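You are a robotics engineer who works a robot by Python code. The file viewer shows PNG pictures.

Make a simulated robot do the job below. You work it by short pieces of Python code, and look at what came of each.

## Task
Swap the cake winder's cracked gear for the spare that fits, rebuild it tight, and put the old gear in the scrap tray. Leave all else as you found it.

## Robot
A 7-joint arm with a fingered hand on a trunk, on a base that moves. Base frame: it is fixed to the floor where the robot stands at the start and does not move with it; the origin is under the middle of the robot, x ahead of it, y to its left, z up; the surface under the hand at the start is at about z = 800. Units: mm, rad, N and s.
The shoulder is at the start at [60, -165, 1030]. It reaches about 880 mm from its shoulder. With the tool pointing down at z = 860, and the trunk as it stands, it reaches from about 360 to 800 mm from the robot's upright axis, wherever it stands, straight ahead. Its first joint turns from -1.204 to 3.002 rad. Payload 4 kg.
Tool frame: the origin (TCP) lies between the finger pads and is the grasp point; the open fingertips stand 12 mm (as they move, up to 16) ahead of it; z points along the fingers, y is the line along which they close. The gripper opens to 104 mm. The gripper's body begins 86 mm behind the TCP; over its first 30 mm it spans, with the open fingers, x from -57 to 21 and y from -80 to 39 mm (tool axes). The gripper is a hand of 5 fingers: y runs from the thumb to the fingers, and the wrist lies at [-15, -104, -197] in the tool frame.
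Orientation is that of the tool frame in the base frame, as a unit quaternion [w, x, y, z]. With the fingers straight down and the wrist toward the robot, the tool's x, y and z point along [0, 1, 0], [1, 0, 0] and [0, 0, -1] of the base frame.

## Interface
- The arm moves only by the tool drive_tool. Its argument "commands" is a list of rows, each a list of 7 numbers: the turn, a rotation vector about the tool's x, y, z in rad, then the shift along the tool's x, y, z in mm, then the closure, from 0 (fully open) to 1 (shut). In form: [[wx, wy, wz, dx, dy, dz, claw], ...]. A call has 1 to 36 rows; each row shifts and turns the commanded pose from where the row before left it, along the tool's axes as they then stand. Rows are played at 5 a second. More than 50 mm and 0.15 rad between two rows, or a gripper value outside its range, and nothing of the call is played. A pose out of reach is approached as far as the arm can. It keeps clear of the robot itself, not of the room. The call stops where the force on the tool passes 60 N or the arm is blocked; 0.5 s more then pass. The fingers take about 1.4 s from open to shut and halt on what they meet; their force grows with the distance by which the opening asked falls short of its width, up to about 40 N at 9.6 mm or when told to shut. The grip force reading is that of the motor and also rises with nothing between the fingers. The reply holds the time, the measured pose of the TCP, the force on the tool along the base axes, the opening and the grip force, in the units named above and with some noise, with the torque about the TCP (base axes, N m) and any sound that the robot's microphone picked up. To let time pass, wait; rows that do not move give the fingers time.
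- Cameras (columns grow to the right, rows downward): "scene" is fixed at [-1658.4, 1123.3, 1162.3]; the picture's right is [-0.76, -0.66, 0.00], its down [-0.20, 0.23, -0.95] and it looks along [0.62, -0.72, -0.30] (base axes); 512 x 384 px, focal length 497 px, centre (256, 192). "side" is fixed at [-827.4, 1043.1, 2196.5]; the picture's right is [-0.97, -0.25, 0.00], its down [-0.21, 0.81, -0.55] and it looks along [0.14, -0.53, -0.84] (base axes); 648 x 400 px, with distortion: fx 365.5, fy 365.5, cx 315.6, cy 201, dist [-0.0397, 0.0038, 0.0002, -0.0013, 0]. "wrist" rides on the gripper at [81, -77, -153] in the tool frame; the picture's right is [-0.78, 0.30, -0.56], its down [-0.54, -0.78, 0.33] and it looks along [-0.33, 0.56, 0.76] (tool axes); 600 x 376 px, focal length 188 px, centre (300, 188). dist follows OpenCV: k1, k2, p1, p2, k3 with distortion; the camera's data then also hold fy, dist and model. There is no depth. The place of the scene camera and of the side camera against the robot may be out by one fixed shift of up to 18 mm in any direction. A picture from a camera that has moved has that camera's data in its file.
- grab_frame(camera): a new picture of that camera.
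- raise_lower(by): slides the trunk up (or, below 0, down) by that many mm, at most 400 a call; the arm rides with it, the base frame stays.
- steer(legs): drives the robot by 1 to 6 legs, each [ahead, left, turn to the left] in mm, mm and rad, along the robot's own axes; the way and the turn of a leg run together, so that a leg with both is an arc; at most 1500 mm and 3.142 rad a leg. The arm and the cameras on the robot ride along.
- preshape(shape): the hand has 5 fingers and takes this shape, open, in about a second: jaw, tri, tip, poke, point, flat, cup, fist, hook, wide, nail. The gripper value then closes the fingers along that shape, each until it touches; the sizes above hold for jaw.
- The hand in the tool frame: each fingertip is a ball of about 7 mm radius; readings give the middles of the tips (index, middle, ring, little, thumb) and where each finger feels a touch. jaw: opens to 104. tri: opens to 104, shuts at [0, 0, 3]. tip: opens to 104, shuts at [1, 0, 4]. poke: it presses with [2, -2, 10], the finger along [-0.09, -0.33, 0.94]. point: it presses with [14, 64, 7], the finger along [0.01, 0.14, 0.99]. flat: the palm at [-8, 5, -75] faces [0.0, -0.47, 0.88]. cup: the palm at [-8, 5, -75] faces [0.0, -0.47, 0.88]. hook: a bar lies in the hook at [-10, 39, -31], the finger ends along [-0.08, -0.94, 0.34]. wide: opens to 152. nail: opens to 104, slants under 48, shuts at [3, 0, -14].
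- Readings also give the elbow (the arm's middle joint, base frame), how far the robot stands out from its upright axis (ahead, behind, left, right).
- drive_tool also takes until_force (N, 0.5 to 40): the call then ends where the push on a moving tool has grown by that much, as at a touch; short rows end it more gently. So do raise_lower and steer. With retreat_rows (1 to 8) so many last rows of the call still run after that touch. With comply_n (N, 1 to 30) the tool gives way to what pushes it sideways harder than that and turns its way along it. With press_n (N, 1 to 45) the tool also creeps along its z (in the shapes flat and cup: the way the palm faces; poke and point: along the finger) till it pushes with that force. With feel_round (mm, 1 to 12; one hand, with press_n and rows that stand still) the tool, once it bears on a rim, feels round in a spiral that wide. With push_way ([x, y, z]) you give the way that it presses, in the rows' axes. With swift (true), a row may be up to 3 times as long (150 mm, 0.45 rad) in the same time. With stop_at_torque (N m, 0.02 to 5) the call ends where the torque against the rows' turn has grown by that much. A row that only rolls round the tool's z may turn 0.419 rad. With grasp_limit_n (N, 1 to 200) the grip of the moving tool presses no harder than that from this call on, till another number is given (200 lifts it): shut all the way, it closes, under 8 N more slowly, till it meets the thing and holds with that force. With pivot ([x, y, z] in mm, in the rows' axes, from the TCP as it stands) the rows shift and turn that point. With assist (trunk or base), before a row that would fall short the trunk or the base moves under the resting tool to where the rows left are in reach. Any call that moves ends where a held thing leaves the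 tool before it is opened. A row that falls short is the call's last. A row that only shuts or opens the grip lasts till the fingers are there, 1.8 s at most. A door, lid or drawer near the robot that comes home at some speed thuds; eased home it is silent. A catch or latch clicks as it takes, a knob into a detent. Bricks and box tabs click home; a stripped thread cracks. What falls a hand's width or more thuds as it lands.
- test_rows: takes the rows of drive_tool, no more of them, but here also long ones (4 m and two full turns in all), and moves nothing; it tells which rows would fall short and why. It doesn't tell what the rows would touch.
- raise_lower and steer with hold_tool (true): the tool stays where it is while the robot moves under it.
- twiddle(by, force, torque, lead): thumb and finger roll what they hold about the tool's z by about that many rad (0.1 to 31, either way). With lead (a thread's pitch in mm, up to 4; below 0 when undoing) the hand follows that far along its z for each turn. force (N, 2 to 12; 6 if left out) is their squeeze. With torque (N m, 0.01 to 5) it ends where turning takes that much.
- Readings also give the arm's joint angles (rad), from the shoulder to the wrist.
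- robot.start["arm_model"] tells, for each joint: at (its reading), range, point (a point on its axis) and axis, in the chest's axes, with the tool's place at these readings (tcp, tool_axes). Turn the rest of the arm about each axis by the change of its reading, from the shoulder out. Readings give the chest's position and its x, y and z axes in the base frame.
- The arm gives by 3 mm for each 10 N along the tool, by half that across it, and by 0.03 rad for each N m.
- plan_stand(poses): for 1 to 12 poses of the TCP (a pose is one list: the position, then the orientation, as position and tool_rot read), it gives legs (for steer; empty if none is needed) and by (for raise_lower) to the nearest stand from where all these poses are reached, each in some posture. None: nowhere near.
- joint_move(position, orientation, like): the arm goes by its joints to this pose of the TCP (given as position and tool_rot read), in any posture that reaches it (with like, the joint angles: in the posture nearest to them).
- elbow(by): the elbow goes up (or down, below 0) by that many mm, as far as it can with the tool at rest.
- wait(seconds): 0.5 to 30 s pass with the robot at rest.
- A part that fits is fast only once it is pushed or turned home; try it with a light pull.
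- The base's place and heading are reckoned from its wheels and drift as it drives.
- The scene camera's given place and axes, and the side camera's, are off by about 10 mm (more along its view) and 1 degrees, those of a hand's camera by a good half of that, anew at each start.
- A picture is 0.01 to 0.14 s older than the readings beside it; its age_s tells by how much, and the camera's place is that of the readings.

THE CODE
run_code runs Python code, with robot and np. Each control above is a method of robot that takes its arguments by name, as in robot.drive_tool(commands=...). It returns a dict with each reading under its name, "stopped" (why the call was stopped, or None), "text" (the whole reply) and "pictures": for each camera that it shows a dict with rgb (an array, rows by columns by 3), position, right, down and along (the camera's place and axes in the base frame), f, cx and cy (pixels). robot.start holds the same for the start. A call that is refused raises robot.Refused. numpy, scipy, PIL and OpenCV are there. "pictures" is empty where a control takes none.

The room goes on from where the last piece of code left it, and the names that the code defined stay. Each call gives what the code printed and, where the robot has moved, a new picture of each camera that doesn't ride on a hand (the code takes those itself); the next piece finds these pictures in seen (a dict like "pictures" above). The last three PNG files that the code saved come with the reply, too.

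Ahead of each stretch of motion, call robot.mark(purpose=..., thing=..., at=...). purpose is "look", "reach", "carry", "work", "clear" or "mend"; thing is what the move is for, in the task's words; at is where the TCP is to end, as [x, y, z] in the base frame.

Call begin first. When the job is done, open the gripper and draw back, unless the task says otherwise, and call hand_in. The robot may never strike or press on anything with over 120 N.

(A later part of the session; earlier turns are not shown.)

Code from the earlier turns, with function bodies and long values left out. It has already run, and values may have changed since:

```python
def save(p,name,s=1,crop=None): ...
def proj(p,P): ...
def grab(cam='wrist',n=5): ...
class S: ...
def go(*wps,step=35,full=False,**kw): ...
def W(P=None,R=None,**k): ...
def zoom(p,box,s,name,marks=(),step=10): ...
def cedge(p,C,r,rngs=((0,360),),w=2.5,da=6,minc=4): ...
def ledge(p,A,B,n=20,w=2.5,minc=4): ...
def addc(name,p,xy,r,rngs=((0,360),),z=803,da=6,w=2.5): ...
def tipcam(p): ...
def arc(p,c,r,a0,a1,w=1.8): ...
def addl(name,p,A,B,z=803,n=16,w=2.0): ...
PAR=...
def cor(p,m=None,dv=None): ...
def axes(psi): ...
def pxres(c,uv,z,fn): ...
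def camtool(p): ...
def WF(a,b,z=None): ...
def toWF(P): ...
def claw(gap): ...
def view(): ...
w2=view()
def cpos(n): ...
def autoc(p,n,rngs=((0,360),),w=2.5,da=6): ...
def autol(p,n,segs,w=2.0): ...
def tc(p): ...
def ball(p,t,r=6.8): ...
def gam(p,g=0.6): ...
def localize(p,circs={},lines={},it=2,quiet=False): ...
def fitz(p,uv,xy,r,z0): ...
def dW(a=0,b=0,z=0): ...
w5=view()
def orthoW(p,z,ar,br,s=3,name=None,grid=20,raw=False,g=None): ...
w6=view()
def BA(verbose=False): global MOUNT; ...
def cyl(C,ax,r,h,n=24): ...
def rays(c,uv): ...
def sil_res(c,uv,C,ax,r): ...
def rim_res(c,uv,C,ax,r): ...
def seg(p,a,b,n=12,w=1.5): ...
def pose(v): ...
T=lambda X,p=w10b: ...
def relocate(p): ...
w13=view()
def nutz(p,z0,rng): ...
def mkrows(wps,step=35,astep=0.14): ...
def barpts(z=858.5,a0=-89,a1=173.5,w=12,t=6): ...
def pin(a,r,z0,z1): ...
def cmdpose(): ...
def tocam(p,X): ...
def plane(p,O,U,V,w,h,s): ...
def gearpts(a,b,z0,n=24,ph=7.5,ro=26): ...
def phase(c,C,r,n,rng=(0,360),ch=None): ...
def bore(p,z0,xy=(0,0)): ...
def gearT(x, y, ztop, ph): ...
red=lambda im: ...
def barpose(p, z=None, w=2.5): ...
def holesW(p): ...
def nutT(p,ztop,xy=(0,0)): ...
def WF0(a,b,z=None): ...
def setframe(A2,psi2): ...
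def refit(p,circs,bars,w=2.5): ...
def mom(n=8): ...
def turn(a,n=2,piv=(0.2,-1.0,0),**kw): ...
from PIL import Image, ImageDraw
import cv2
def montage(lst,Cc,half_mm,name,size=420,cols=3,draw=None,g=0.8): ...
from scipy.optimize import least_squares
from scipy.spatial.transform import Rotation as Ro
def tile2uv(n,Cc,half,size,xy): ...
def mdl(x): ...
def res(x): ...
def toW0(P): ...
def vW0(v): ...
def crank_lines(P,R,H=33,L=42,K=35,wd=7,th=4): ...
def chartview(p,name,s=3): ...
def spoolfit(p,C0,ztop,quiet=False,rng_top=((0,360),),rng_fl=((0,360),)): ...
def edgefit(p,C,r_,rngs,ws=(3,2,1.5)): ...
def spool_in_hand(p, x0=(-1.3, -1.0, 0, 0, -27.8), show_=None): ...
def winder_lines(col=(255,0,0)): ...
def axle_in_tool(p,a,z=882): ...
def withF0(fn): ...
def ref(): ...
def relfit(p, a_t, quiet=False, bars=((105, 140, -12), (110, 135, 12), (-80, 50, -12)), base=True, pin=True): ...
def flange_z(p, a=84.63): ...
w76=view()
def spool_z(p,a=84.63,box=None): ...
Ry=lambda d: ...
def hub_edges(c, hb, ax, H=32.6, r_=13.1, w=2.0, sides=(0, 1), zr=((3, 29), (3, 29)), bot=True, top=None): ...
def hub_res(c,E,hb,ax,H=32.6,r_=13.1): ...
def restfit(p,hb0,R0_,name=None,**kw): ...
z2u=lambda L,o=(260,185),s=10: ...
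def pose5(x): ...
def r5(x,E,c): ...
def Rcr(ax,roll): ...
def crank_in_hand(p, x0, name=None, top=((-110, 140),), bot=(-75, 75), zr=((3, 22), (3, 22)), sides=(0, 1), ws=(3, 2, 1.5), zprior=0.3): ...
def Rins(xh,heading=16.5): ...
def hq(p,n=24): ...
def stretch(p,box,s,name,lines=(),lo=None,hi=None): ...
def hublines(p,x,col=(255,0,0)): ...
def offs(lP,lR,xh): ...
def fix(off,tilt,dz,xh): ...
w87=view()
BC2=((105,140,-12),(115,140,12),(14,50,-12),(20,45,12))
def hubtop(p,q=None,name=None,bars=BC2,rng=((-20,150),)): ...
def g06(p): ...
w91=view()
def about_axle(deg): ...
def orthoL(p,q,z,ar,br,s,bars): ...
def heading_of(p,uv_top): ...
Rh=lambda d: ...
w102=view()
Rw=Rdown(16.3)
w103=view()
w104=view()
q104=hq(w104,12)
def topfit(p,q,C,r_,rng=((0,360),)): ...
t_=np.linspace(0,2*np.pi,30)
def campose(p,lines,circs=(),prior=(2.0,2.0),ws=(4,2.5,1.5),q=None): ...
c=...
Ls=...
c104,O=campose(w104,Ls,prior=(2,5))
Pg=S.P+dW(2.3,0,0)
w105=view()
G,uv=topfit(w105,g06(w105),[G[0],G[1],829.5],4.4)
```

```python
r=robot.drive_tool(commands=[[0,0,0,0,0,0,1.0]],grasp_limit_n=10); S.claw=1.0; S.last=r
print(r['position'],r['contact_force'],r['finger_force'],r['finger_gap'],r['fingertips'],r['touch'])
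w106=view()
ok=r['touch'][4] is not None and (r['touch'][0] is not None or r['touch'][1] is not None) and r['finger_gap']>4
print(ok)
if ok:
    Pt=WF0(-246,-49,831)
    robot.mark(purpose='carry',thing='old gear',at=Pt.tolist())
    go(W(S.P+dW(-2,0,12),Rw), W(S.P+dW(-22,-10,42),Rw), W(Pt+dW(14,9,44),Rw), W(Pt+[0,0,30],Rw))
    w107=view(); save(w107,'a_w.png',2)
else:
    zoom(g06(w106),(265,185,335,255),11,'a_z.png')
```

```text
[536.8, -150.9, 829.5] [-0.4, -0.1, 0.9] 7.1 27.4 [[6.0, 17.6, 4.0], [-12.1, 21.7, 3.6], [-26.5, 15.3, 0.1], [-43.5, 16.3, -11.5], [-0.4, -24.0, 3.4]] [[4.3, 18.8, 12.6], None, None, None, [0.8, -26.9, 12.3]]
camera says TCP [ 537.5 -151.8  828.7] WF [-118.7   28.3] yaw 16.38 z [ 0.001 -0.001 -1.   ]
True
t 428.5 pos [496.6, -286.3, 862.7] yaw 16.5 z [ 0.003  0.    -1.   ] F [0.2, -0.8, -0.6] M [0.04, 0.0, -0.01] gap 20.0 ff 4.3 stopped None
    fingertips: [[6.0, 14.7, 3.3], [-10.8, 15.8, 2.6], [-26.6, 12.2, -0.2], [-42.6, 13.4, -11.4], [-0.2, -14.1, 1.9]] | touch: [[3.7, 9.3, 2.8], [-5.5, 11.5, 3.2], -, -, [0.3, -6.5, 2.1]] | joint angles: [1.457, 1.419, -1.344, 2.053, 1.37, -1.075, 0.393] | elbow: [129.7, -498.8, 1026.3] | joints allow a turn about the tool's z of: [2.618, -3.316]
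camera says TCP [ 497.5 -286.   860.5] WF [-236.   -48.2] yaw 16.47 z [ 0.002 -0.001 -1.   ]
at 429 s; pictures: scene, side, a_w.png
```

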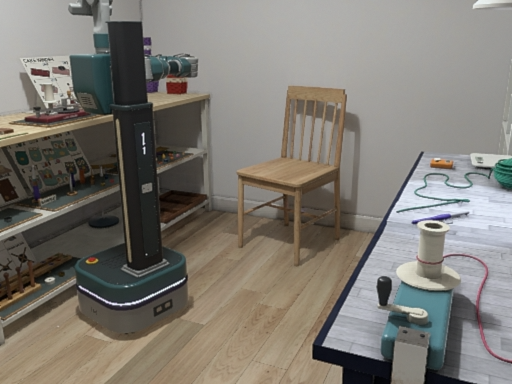

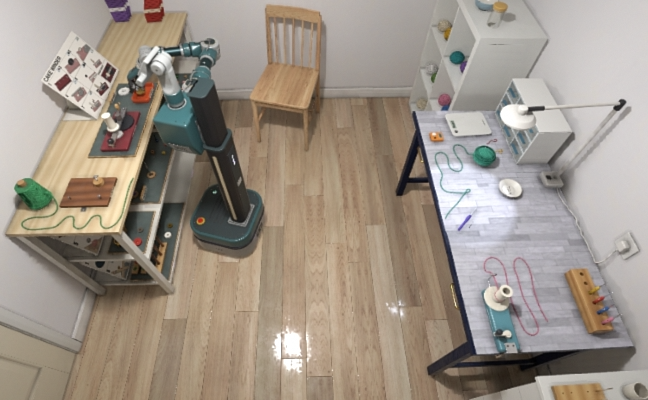

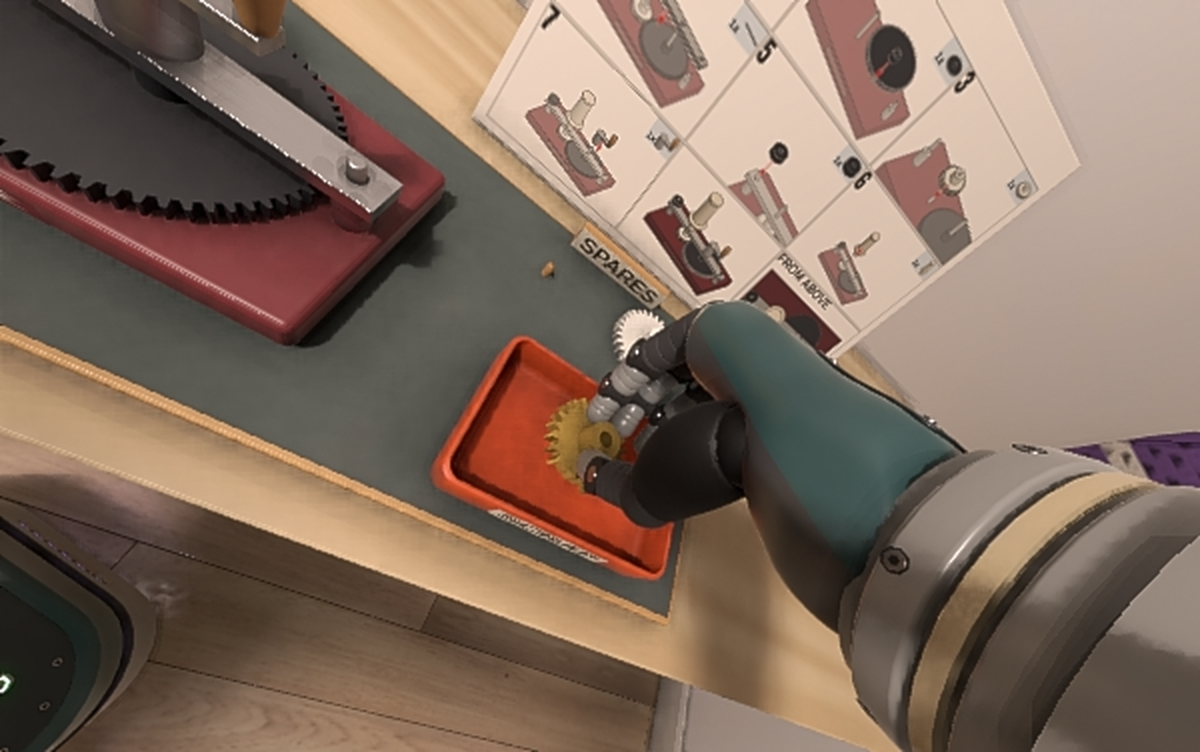

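```python
zoom(g06(w107),(250,175,340,265),8,'a_z0.png')
go(W(Pt+[0,0,10],Rw,n=2), W(Pt+[0,0,-3],Rw,n=3), until_force=2)
w108=view()
zoom(g06(w108),(250,175,340,265),8,'a_z.png')
```

```text
t 430.6 pos [497.6, -286.9, 834.1] yaw 16.4 z [ 0.003  0.    -1.   ] F [0.0, 0.1, 1.2] M [-0.01, 0.02, 0.02] gap 19.2 ff 5.5 stopped stopped in row 5: the force on the tool changed by as much as was asked; the commanded pose now lies on the row's line, as far along as the tool got
    fingertips: [[6.0, 14.7, 3.3], [-10.8, 15.8, 2.6], [-27.3, 11.0, 0.8], [-42.6, 13.4, -11.4], [1.4, -12.8, 1.9]] | touch: [[2.9, 10.4, 3.1], [-6.9, 10.8, 2.2], -, -, [0.1, -7.2, 2.6]] | joint angles: [1.396, 1.424, -1.37, 2.056, 1.316, -1.004, 0.408] | elbow: [129.9, -502.6, 1023.4] | joints allow a turn about the tool's z of: [2.618, -3.316] | stopped in row 5: the force on the tool changed by as much as was asked; the commanded pose now lies on the row's line, as far along as the tool got
camera says TCP [ 496.4 -287.5  832.2] WF [-237.1  -49.7] yaw 16.4 z [ 0.001 -0.003 -1.   ]
at 431 s; pictures: scene, side, a_z0.png, a_z.png
```

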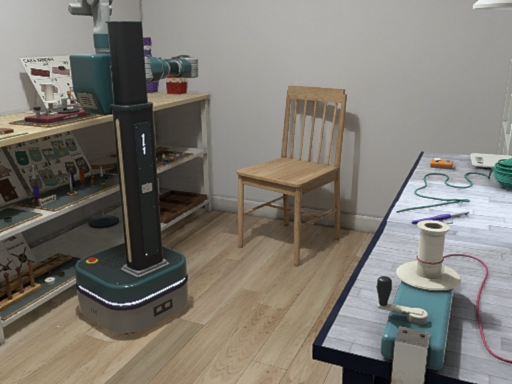

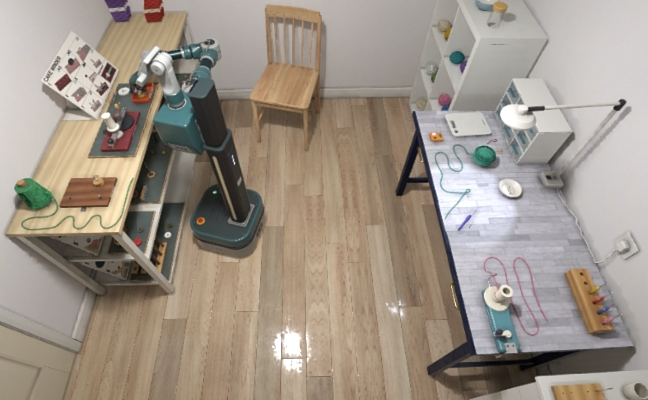

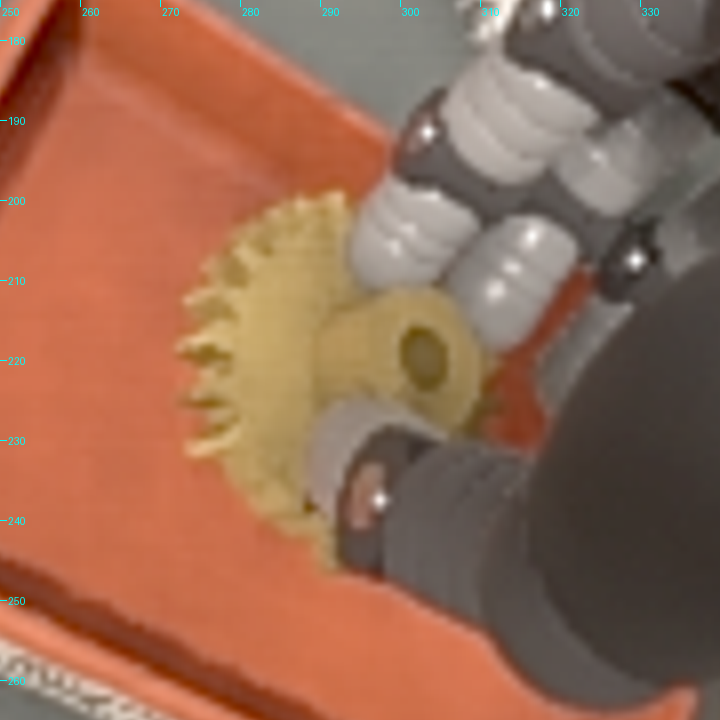

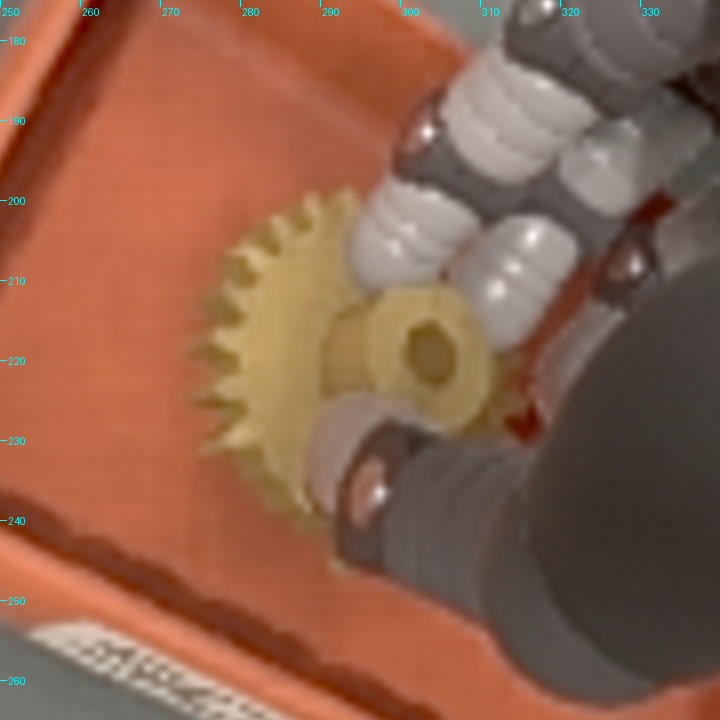

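```python
Pe=WF0(-190,-55,985)
robot.mark(purpose='clear',thing='old gear',at=Pe.tolist())
go(W(S.P,Rw,c=0.68,n=1))
go(W(S.P+[0,0,12],Rw,c=0.66,n=2), W(S.P+[0,0,45],Rw,c=0.6), W(Pe,Rw,c=0.0,n=5))
w109=view(); q109=hq(w109,8); save(w109,'a_w.png',2)
s=grab('side',8); zoom(s,(20,20,220,250),5,'a_side.png',step=20)
c_s=grab('scene',8); zoom(c_s,(0,30,160,150),7,'a_scene.png',step=20)
```

```text
t 431.3 pos [497.4, -286.8, 834.2] yaw 16.4 z [ 0.003  0.    -1.   ] F [0.6, -0.4, 0.2] M [0.01, 0.02, 0.0] gap 21.8 ff 0.1 stopped None
    fingertips: [[6.2, 17.0, 3.8], [-11.2, 18.2, 3.4], [-26.7, 12.5, -0.3], [-42.6, 14.7, -11.6], [1.3, -15.1, 1.8]] | joint angles: [1.398, 1.424, -1.37, 2.056, 1.316, -1.004, 0.408] | elbow: [129.9, -502.6, 1023.4] | joints allow a turn about the tool's z of: [2.618, -3.316]
t 433.4 pos [472.5, -234.3, 984.0] yaw 16.5 z [-0.005 -0.006 -1.   ] F [0.6, -0.1, -0.8] M [0.01, -0.02, -0.01] gap 95.0 ff 0.1 stopped None
    fingertips: [[6.3, 54.4, 3.7], [-11.4, 55.7, 4.4], [-27.1, 55.2, 1.5], [-42.4, 52.9, -16.7], [-0.2, -55.1, 3.3]] | joint angles: [1.649, 1.271, -1.138, 2.089, 1.508, -1.454, 0.543] | elbow: [174.8, -485.1, 1046.0] | joints allow a turn about the tool's z of: [2.793, -3.142]
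camera says TCP [ 473.5 -233.5  983. ] WF [-178.9  -56.3] yaw 16.34 z [-0.004 -0.006 -1.   ]
at 437 s; pictures: scene, side, a_w.png, a_side.png, a_scene.png
```

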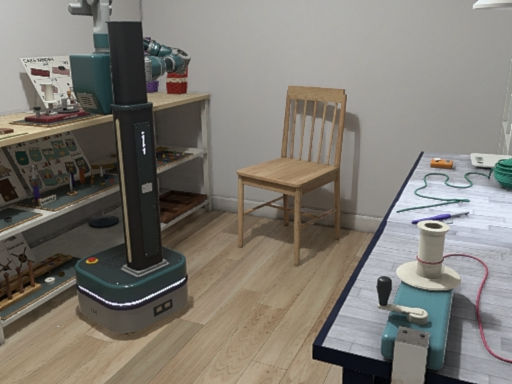

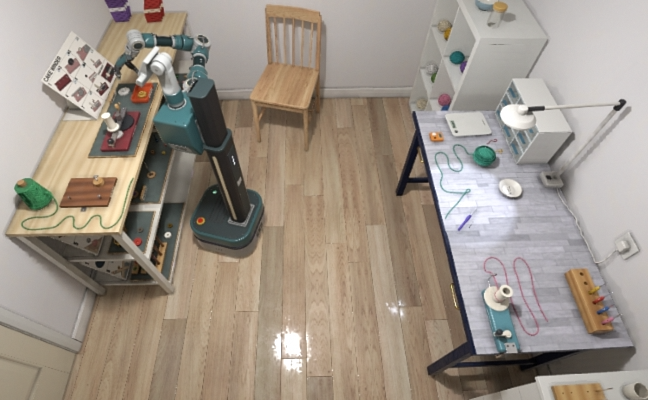

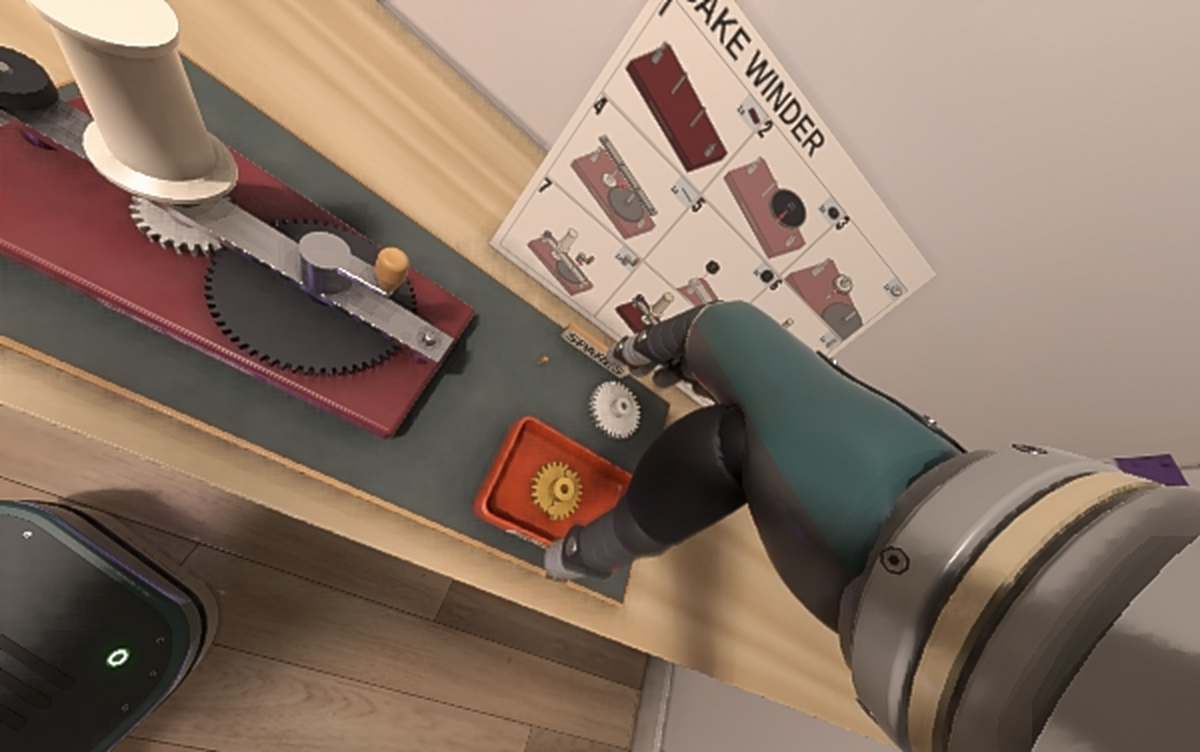

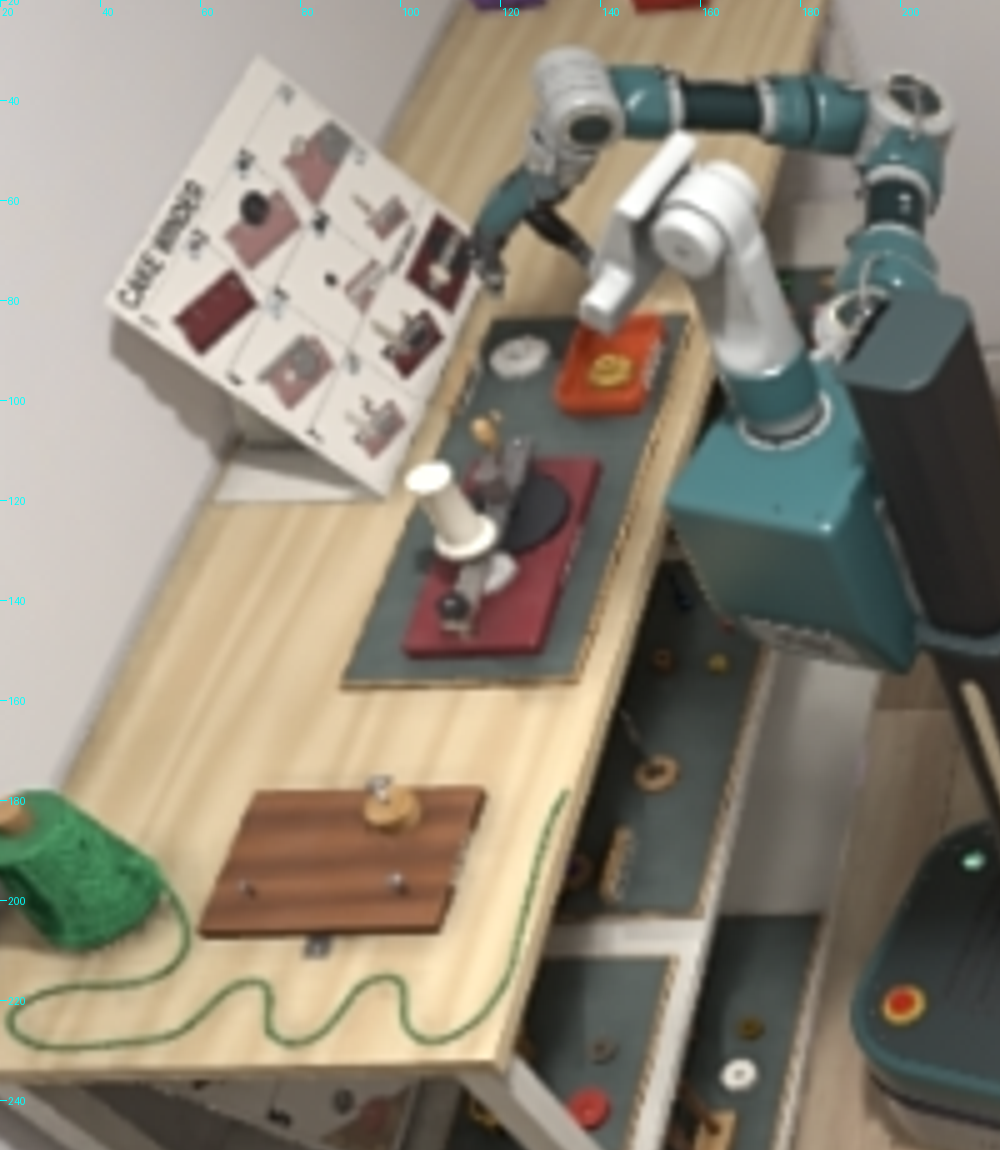

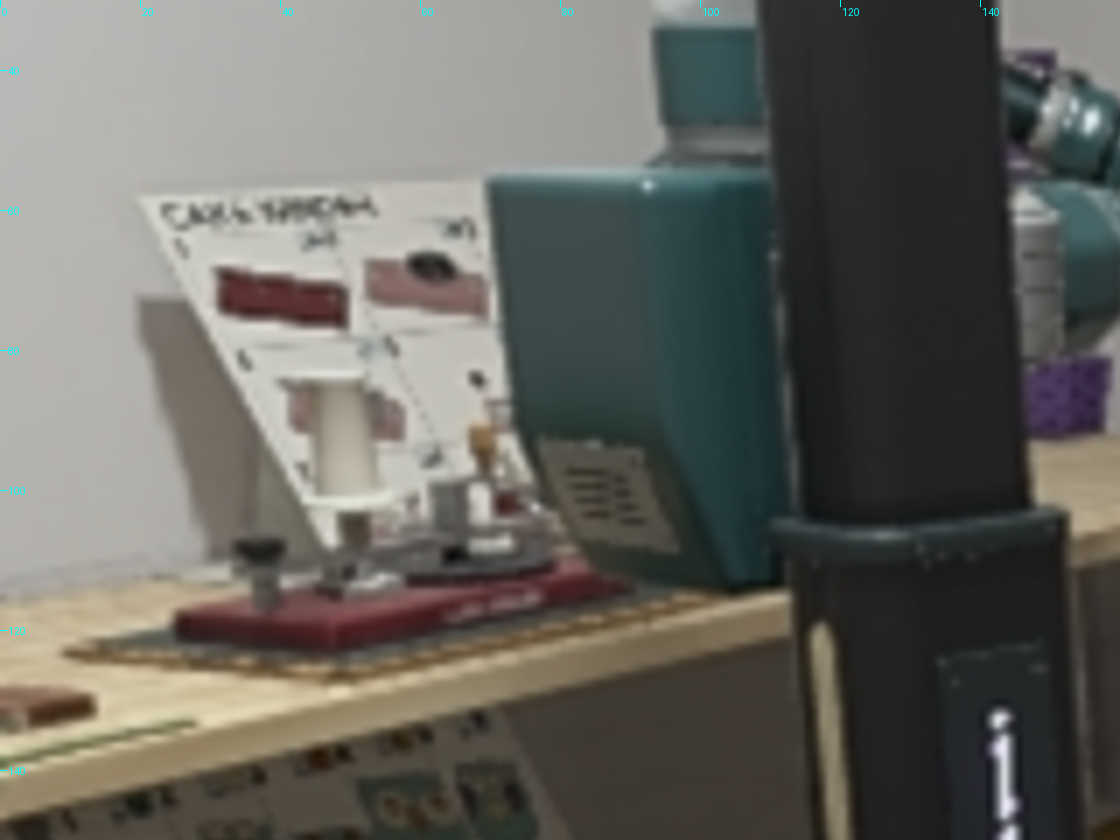

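```python
st=robot.start['pictures']; print(st.keys())
def pair(a,b,box,s):
    x0,y0,x1,y1=box
    f=lambda im:cv2.resize(np.asarray(im)[y0:y1,x0:x1].astype(np.uint8),None,fx=s,fy=s,interpolation=cv2.INTER_CUBIC)
    return np.hstack([f(a),f(b)])
Image.fromarray(pair(st['side']['rgb'],s['rgb'],(0,0,200,250),3.5)).save('a_p1.png')
Image.fromarray(pair(st['scene']['rgb'],c_s['rgb'],(0,50,110,140),6)).save('a_p2.png')
d=np.abs(cv2.GaussianBlur(st['side']['rgb'].astype(np.float32),(0,0),1)-cv2.GaussianBlur(s['rgb'].astype(np.float32),(0,0),1)).max(2)
Image.fromarray(cv2.resize(np.clip(d*4,0,255).astype(np.uint8),None,fx=2,fy=2)).save('a_p3.png')
def nut_h(p):
    lP,lR,c,O=relfit(p,84.63,quiet=True); up=np.array([0,0,1.]); x=np.r_[WF(160.53,0,874.6)[:2],873.3]
    us=np.array(cedge(c,WF(160.53,0,874.6),3.04,w=1.5,da=15)); un=np.array(cedge(c,WF(160.53,0,873.3),14.8,rngs=((-10,140),),w=1.5))
    o=least_squares(lambda x:np.r_[rim_res(c,us,np.r_[x[:2],874.6],up,3.04),rim_res(c,un,x,up,14.8)],x,loss='soft_l1',f_scale=.25)
    return o.x[2].round(2)
print('nut top, start',withF0(lambda:[nut_h(p) for p in (w2,w5,w6,w13)]),'now',[nut_h(p) for p in (w103,w91,w87,w76)])
```

```text
dict_keys(['scene', 'wrist', 'side'])
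nut top, start [np.float64(873.17), np.float64(873.12), np.float64(872.97), np.float64(872.55)] now [np.float64(872.95), np.float64(873.23), np.float64(872.96), np.float64(873.33)]
at 437 s; pictures: a_p1.png, a_p2.png, a_p3.png
```

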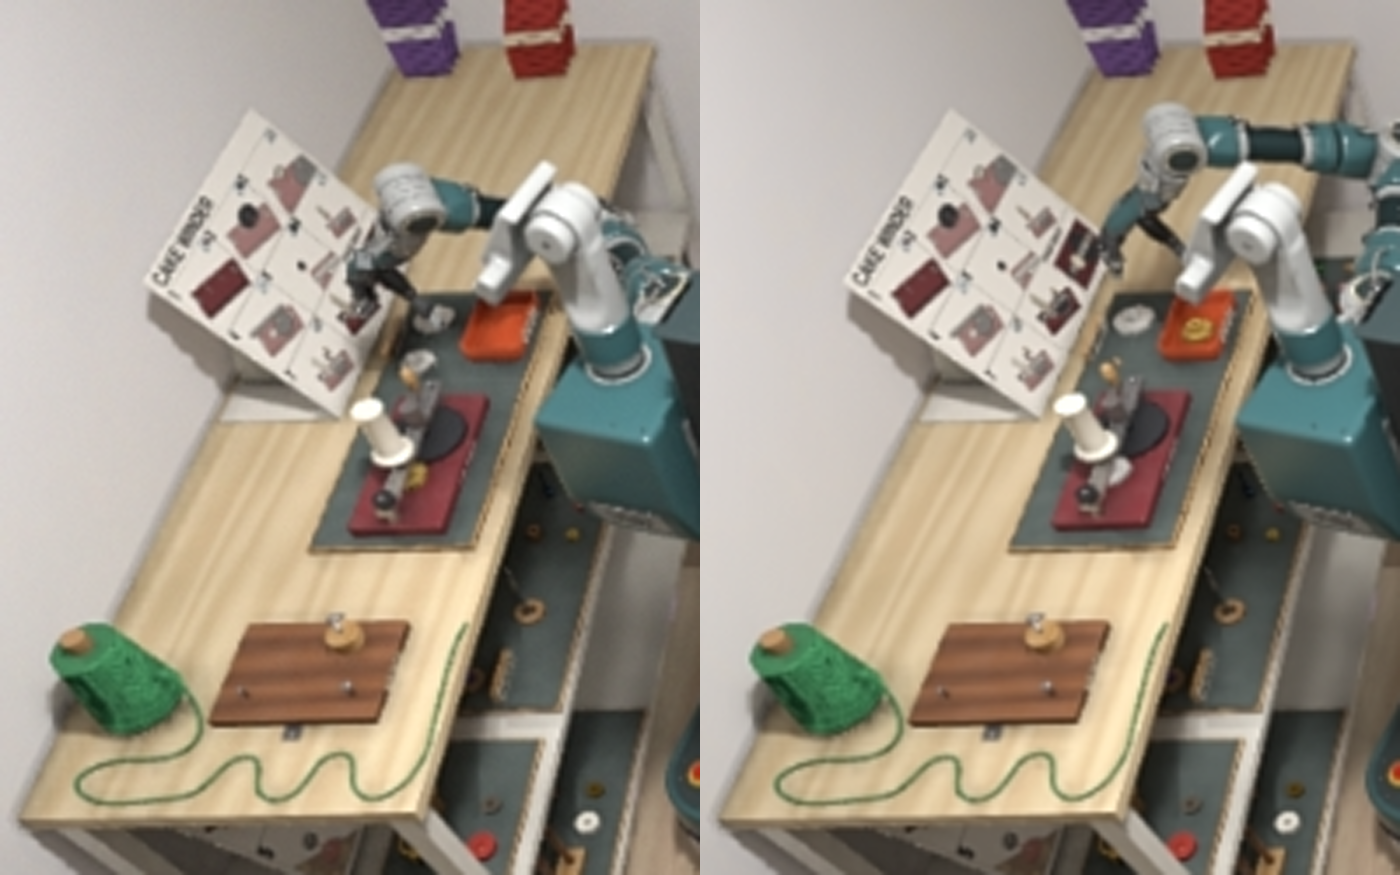

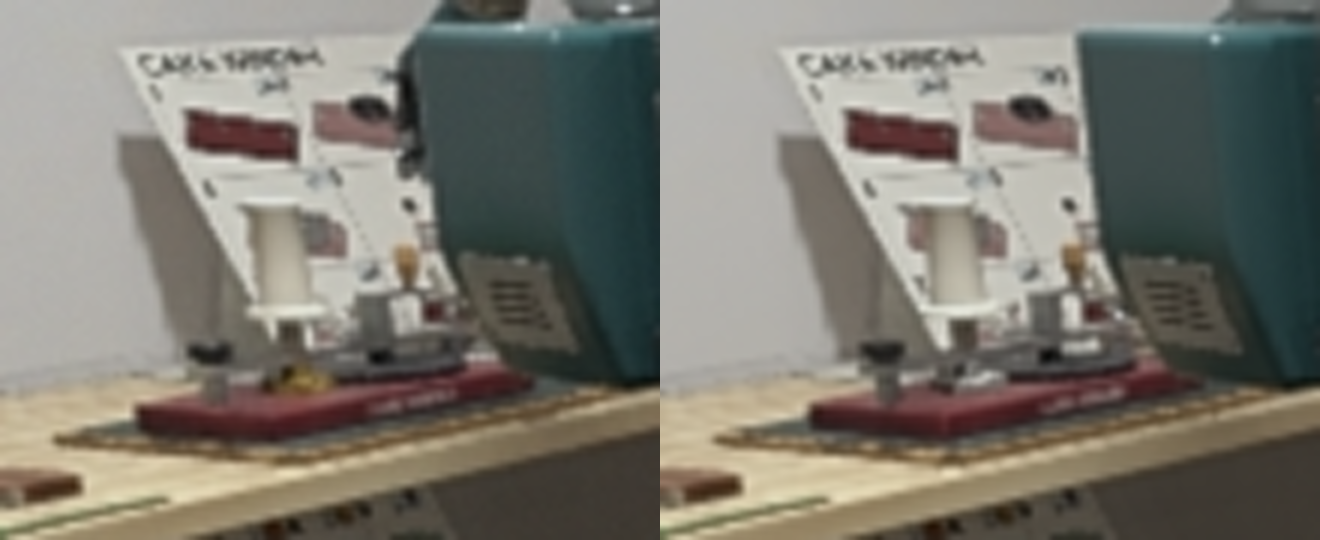

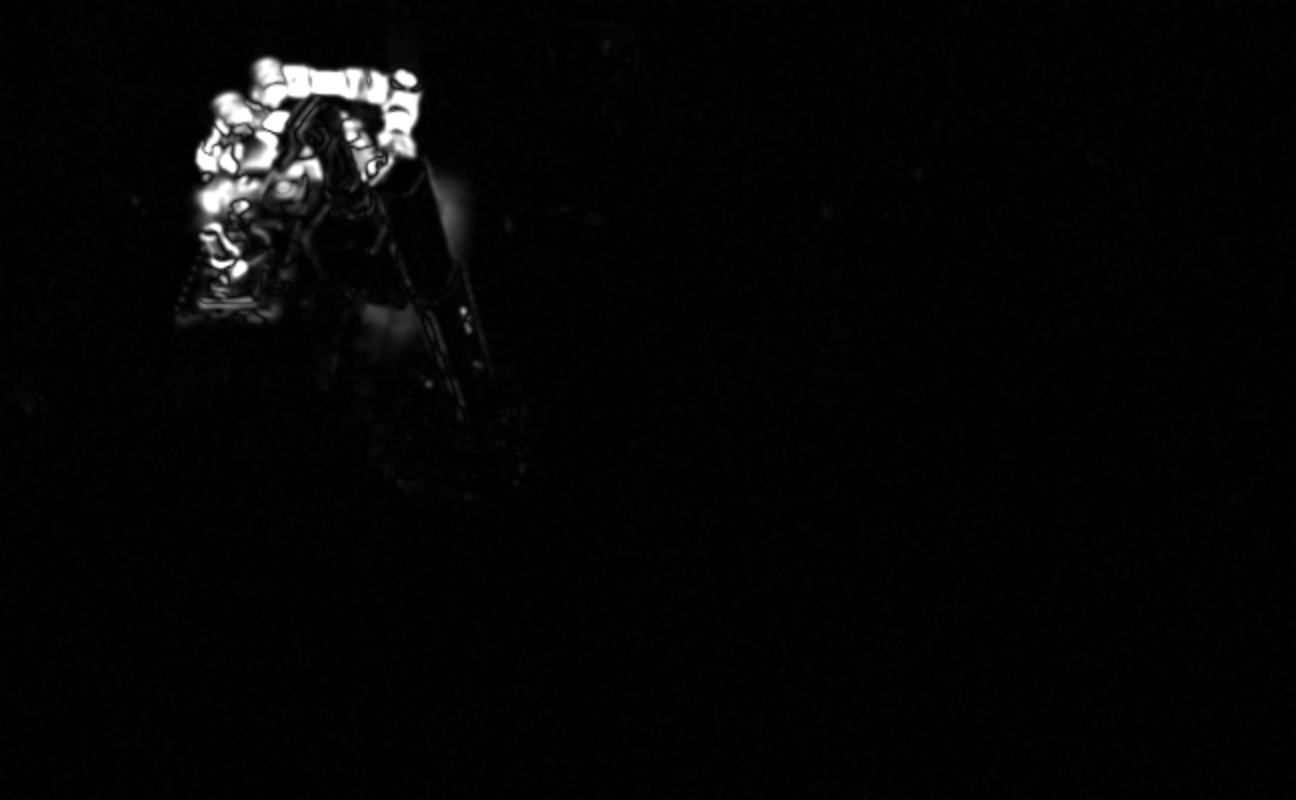

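Request:
hand_in()

```text
Handed in.
```

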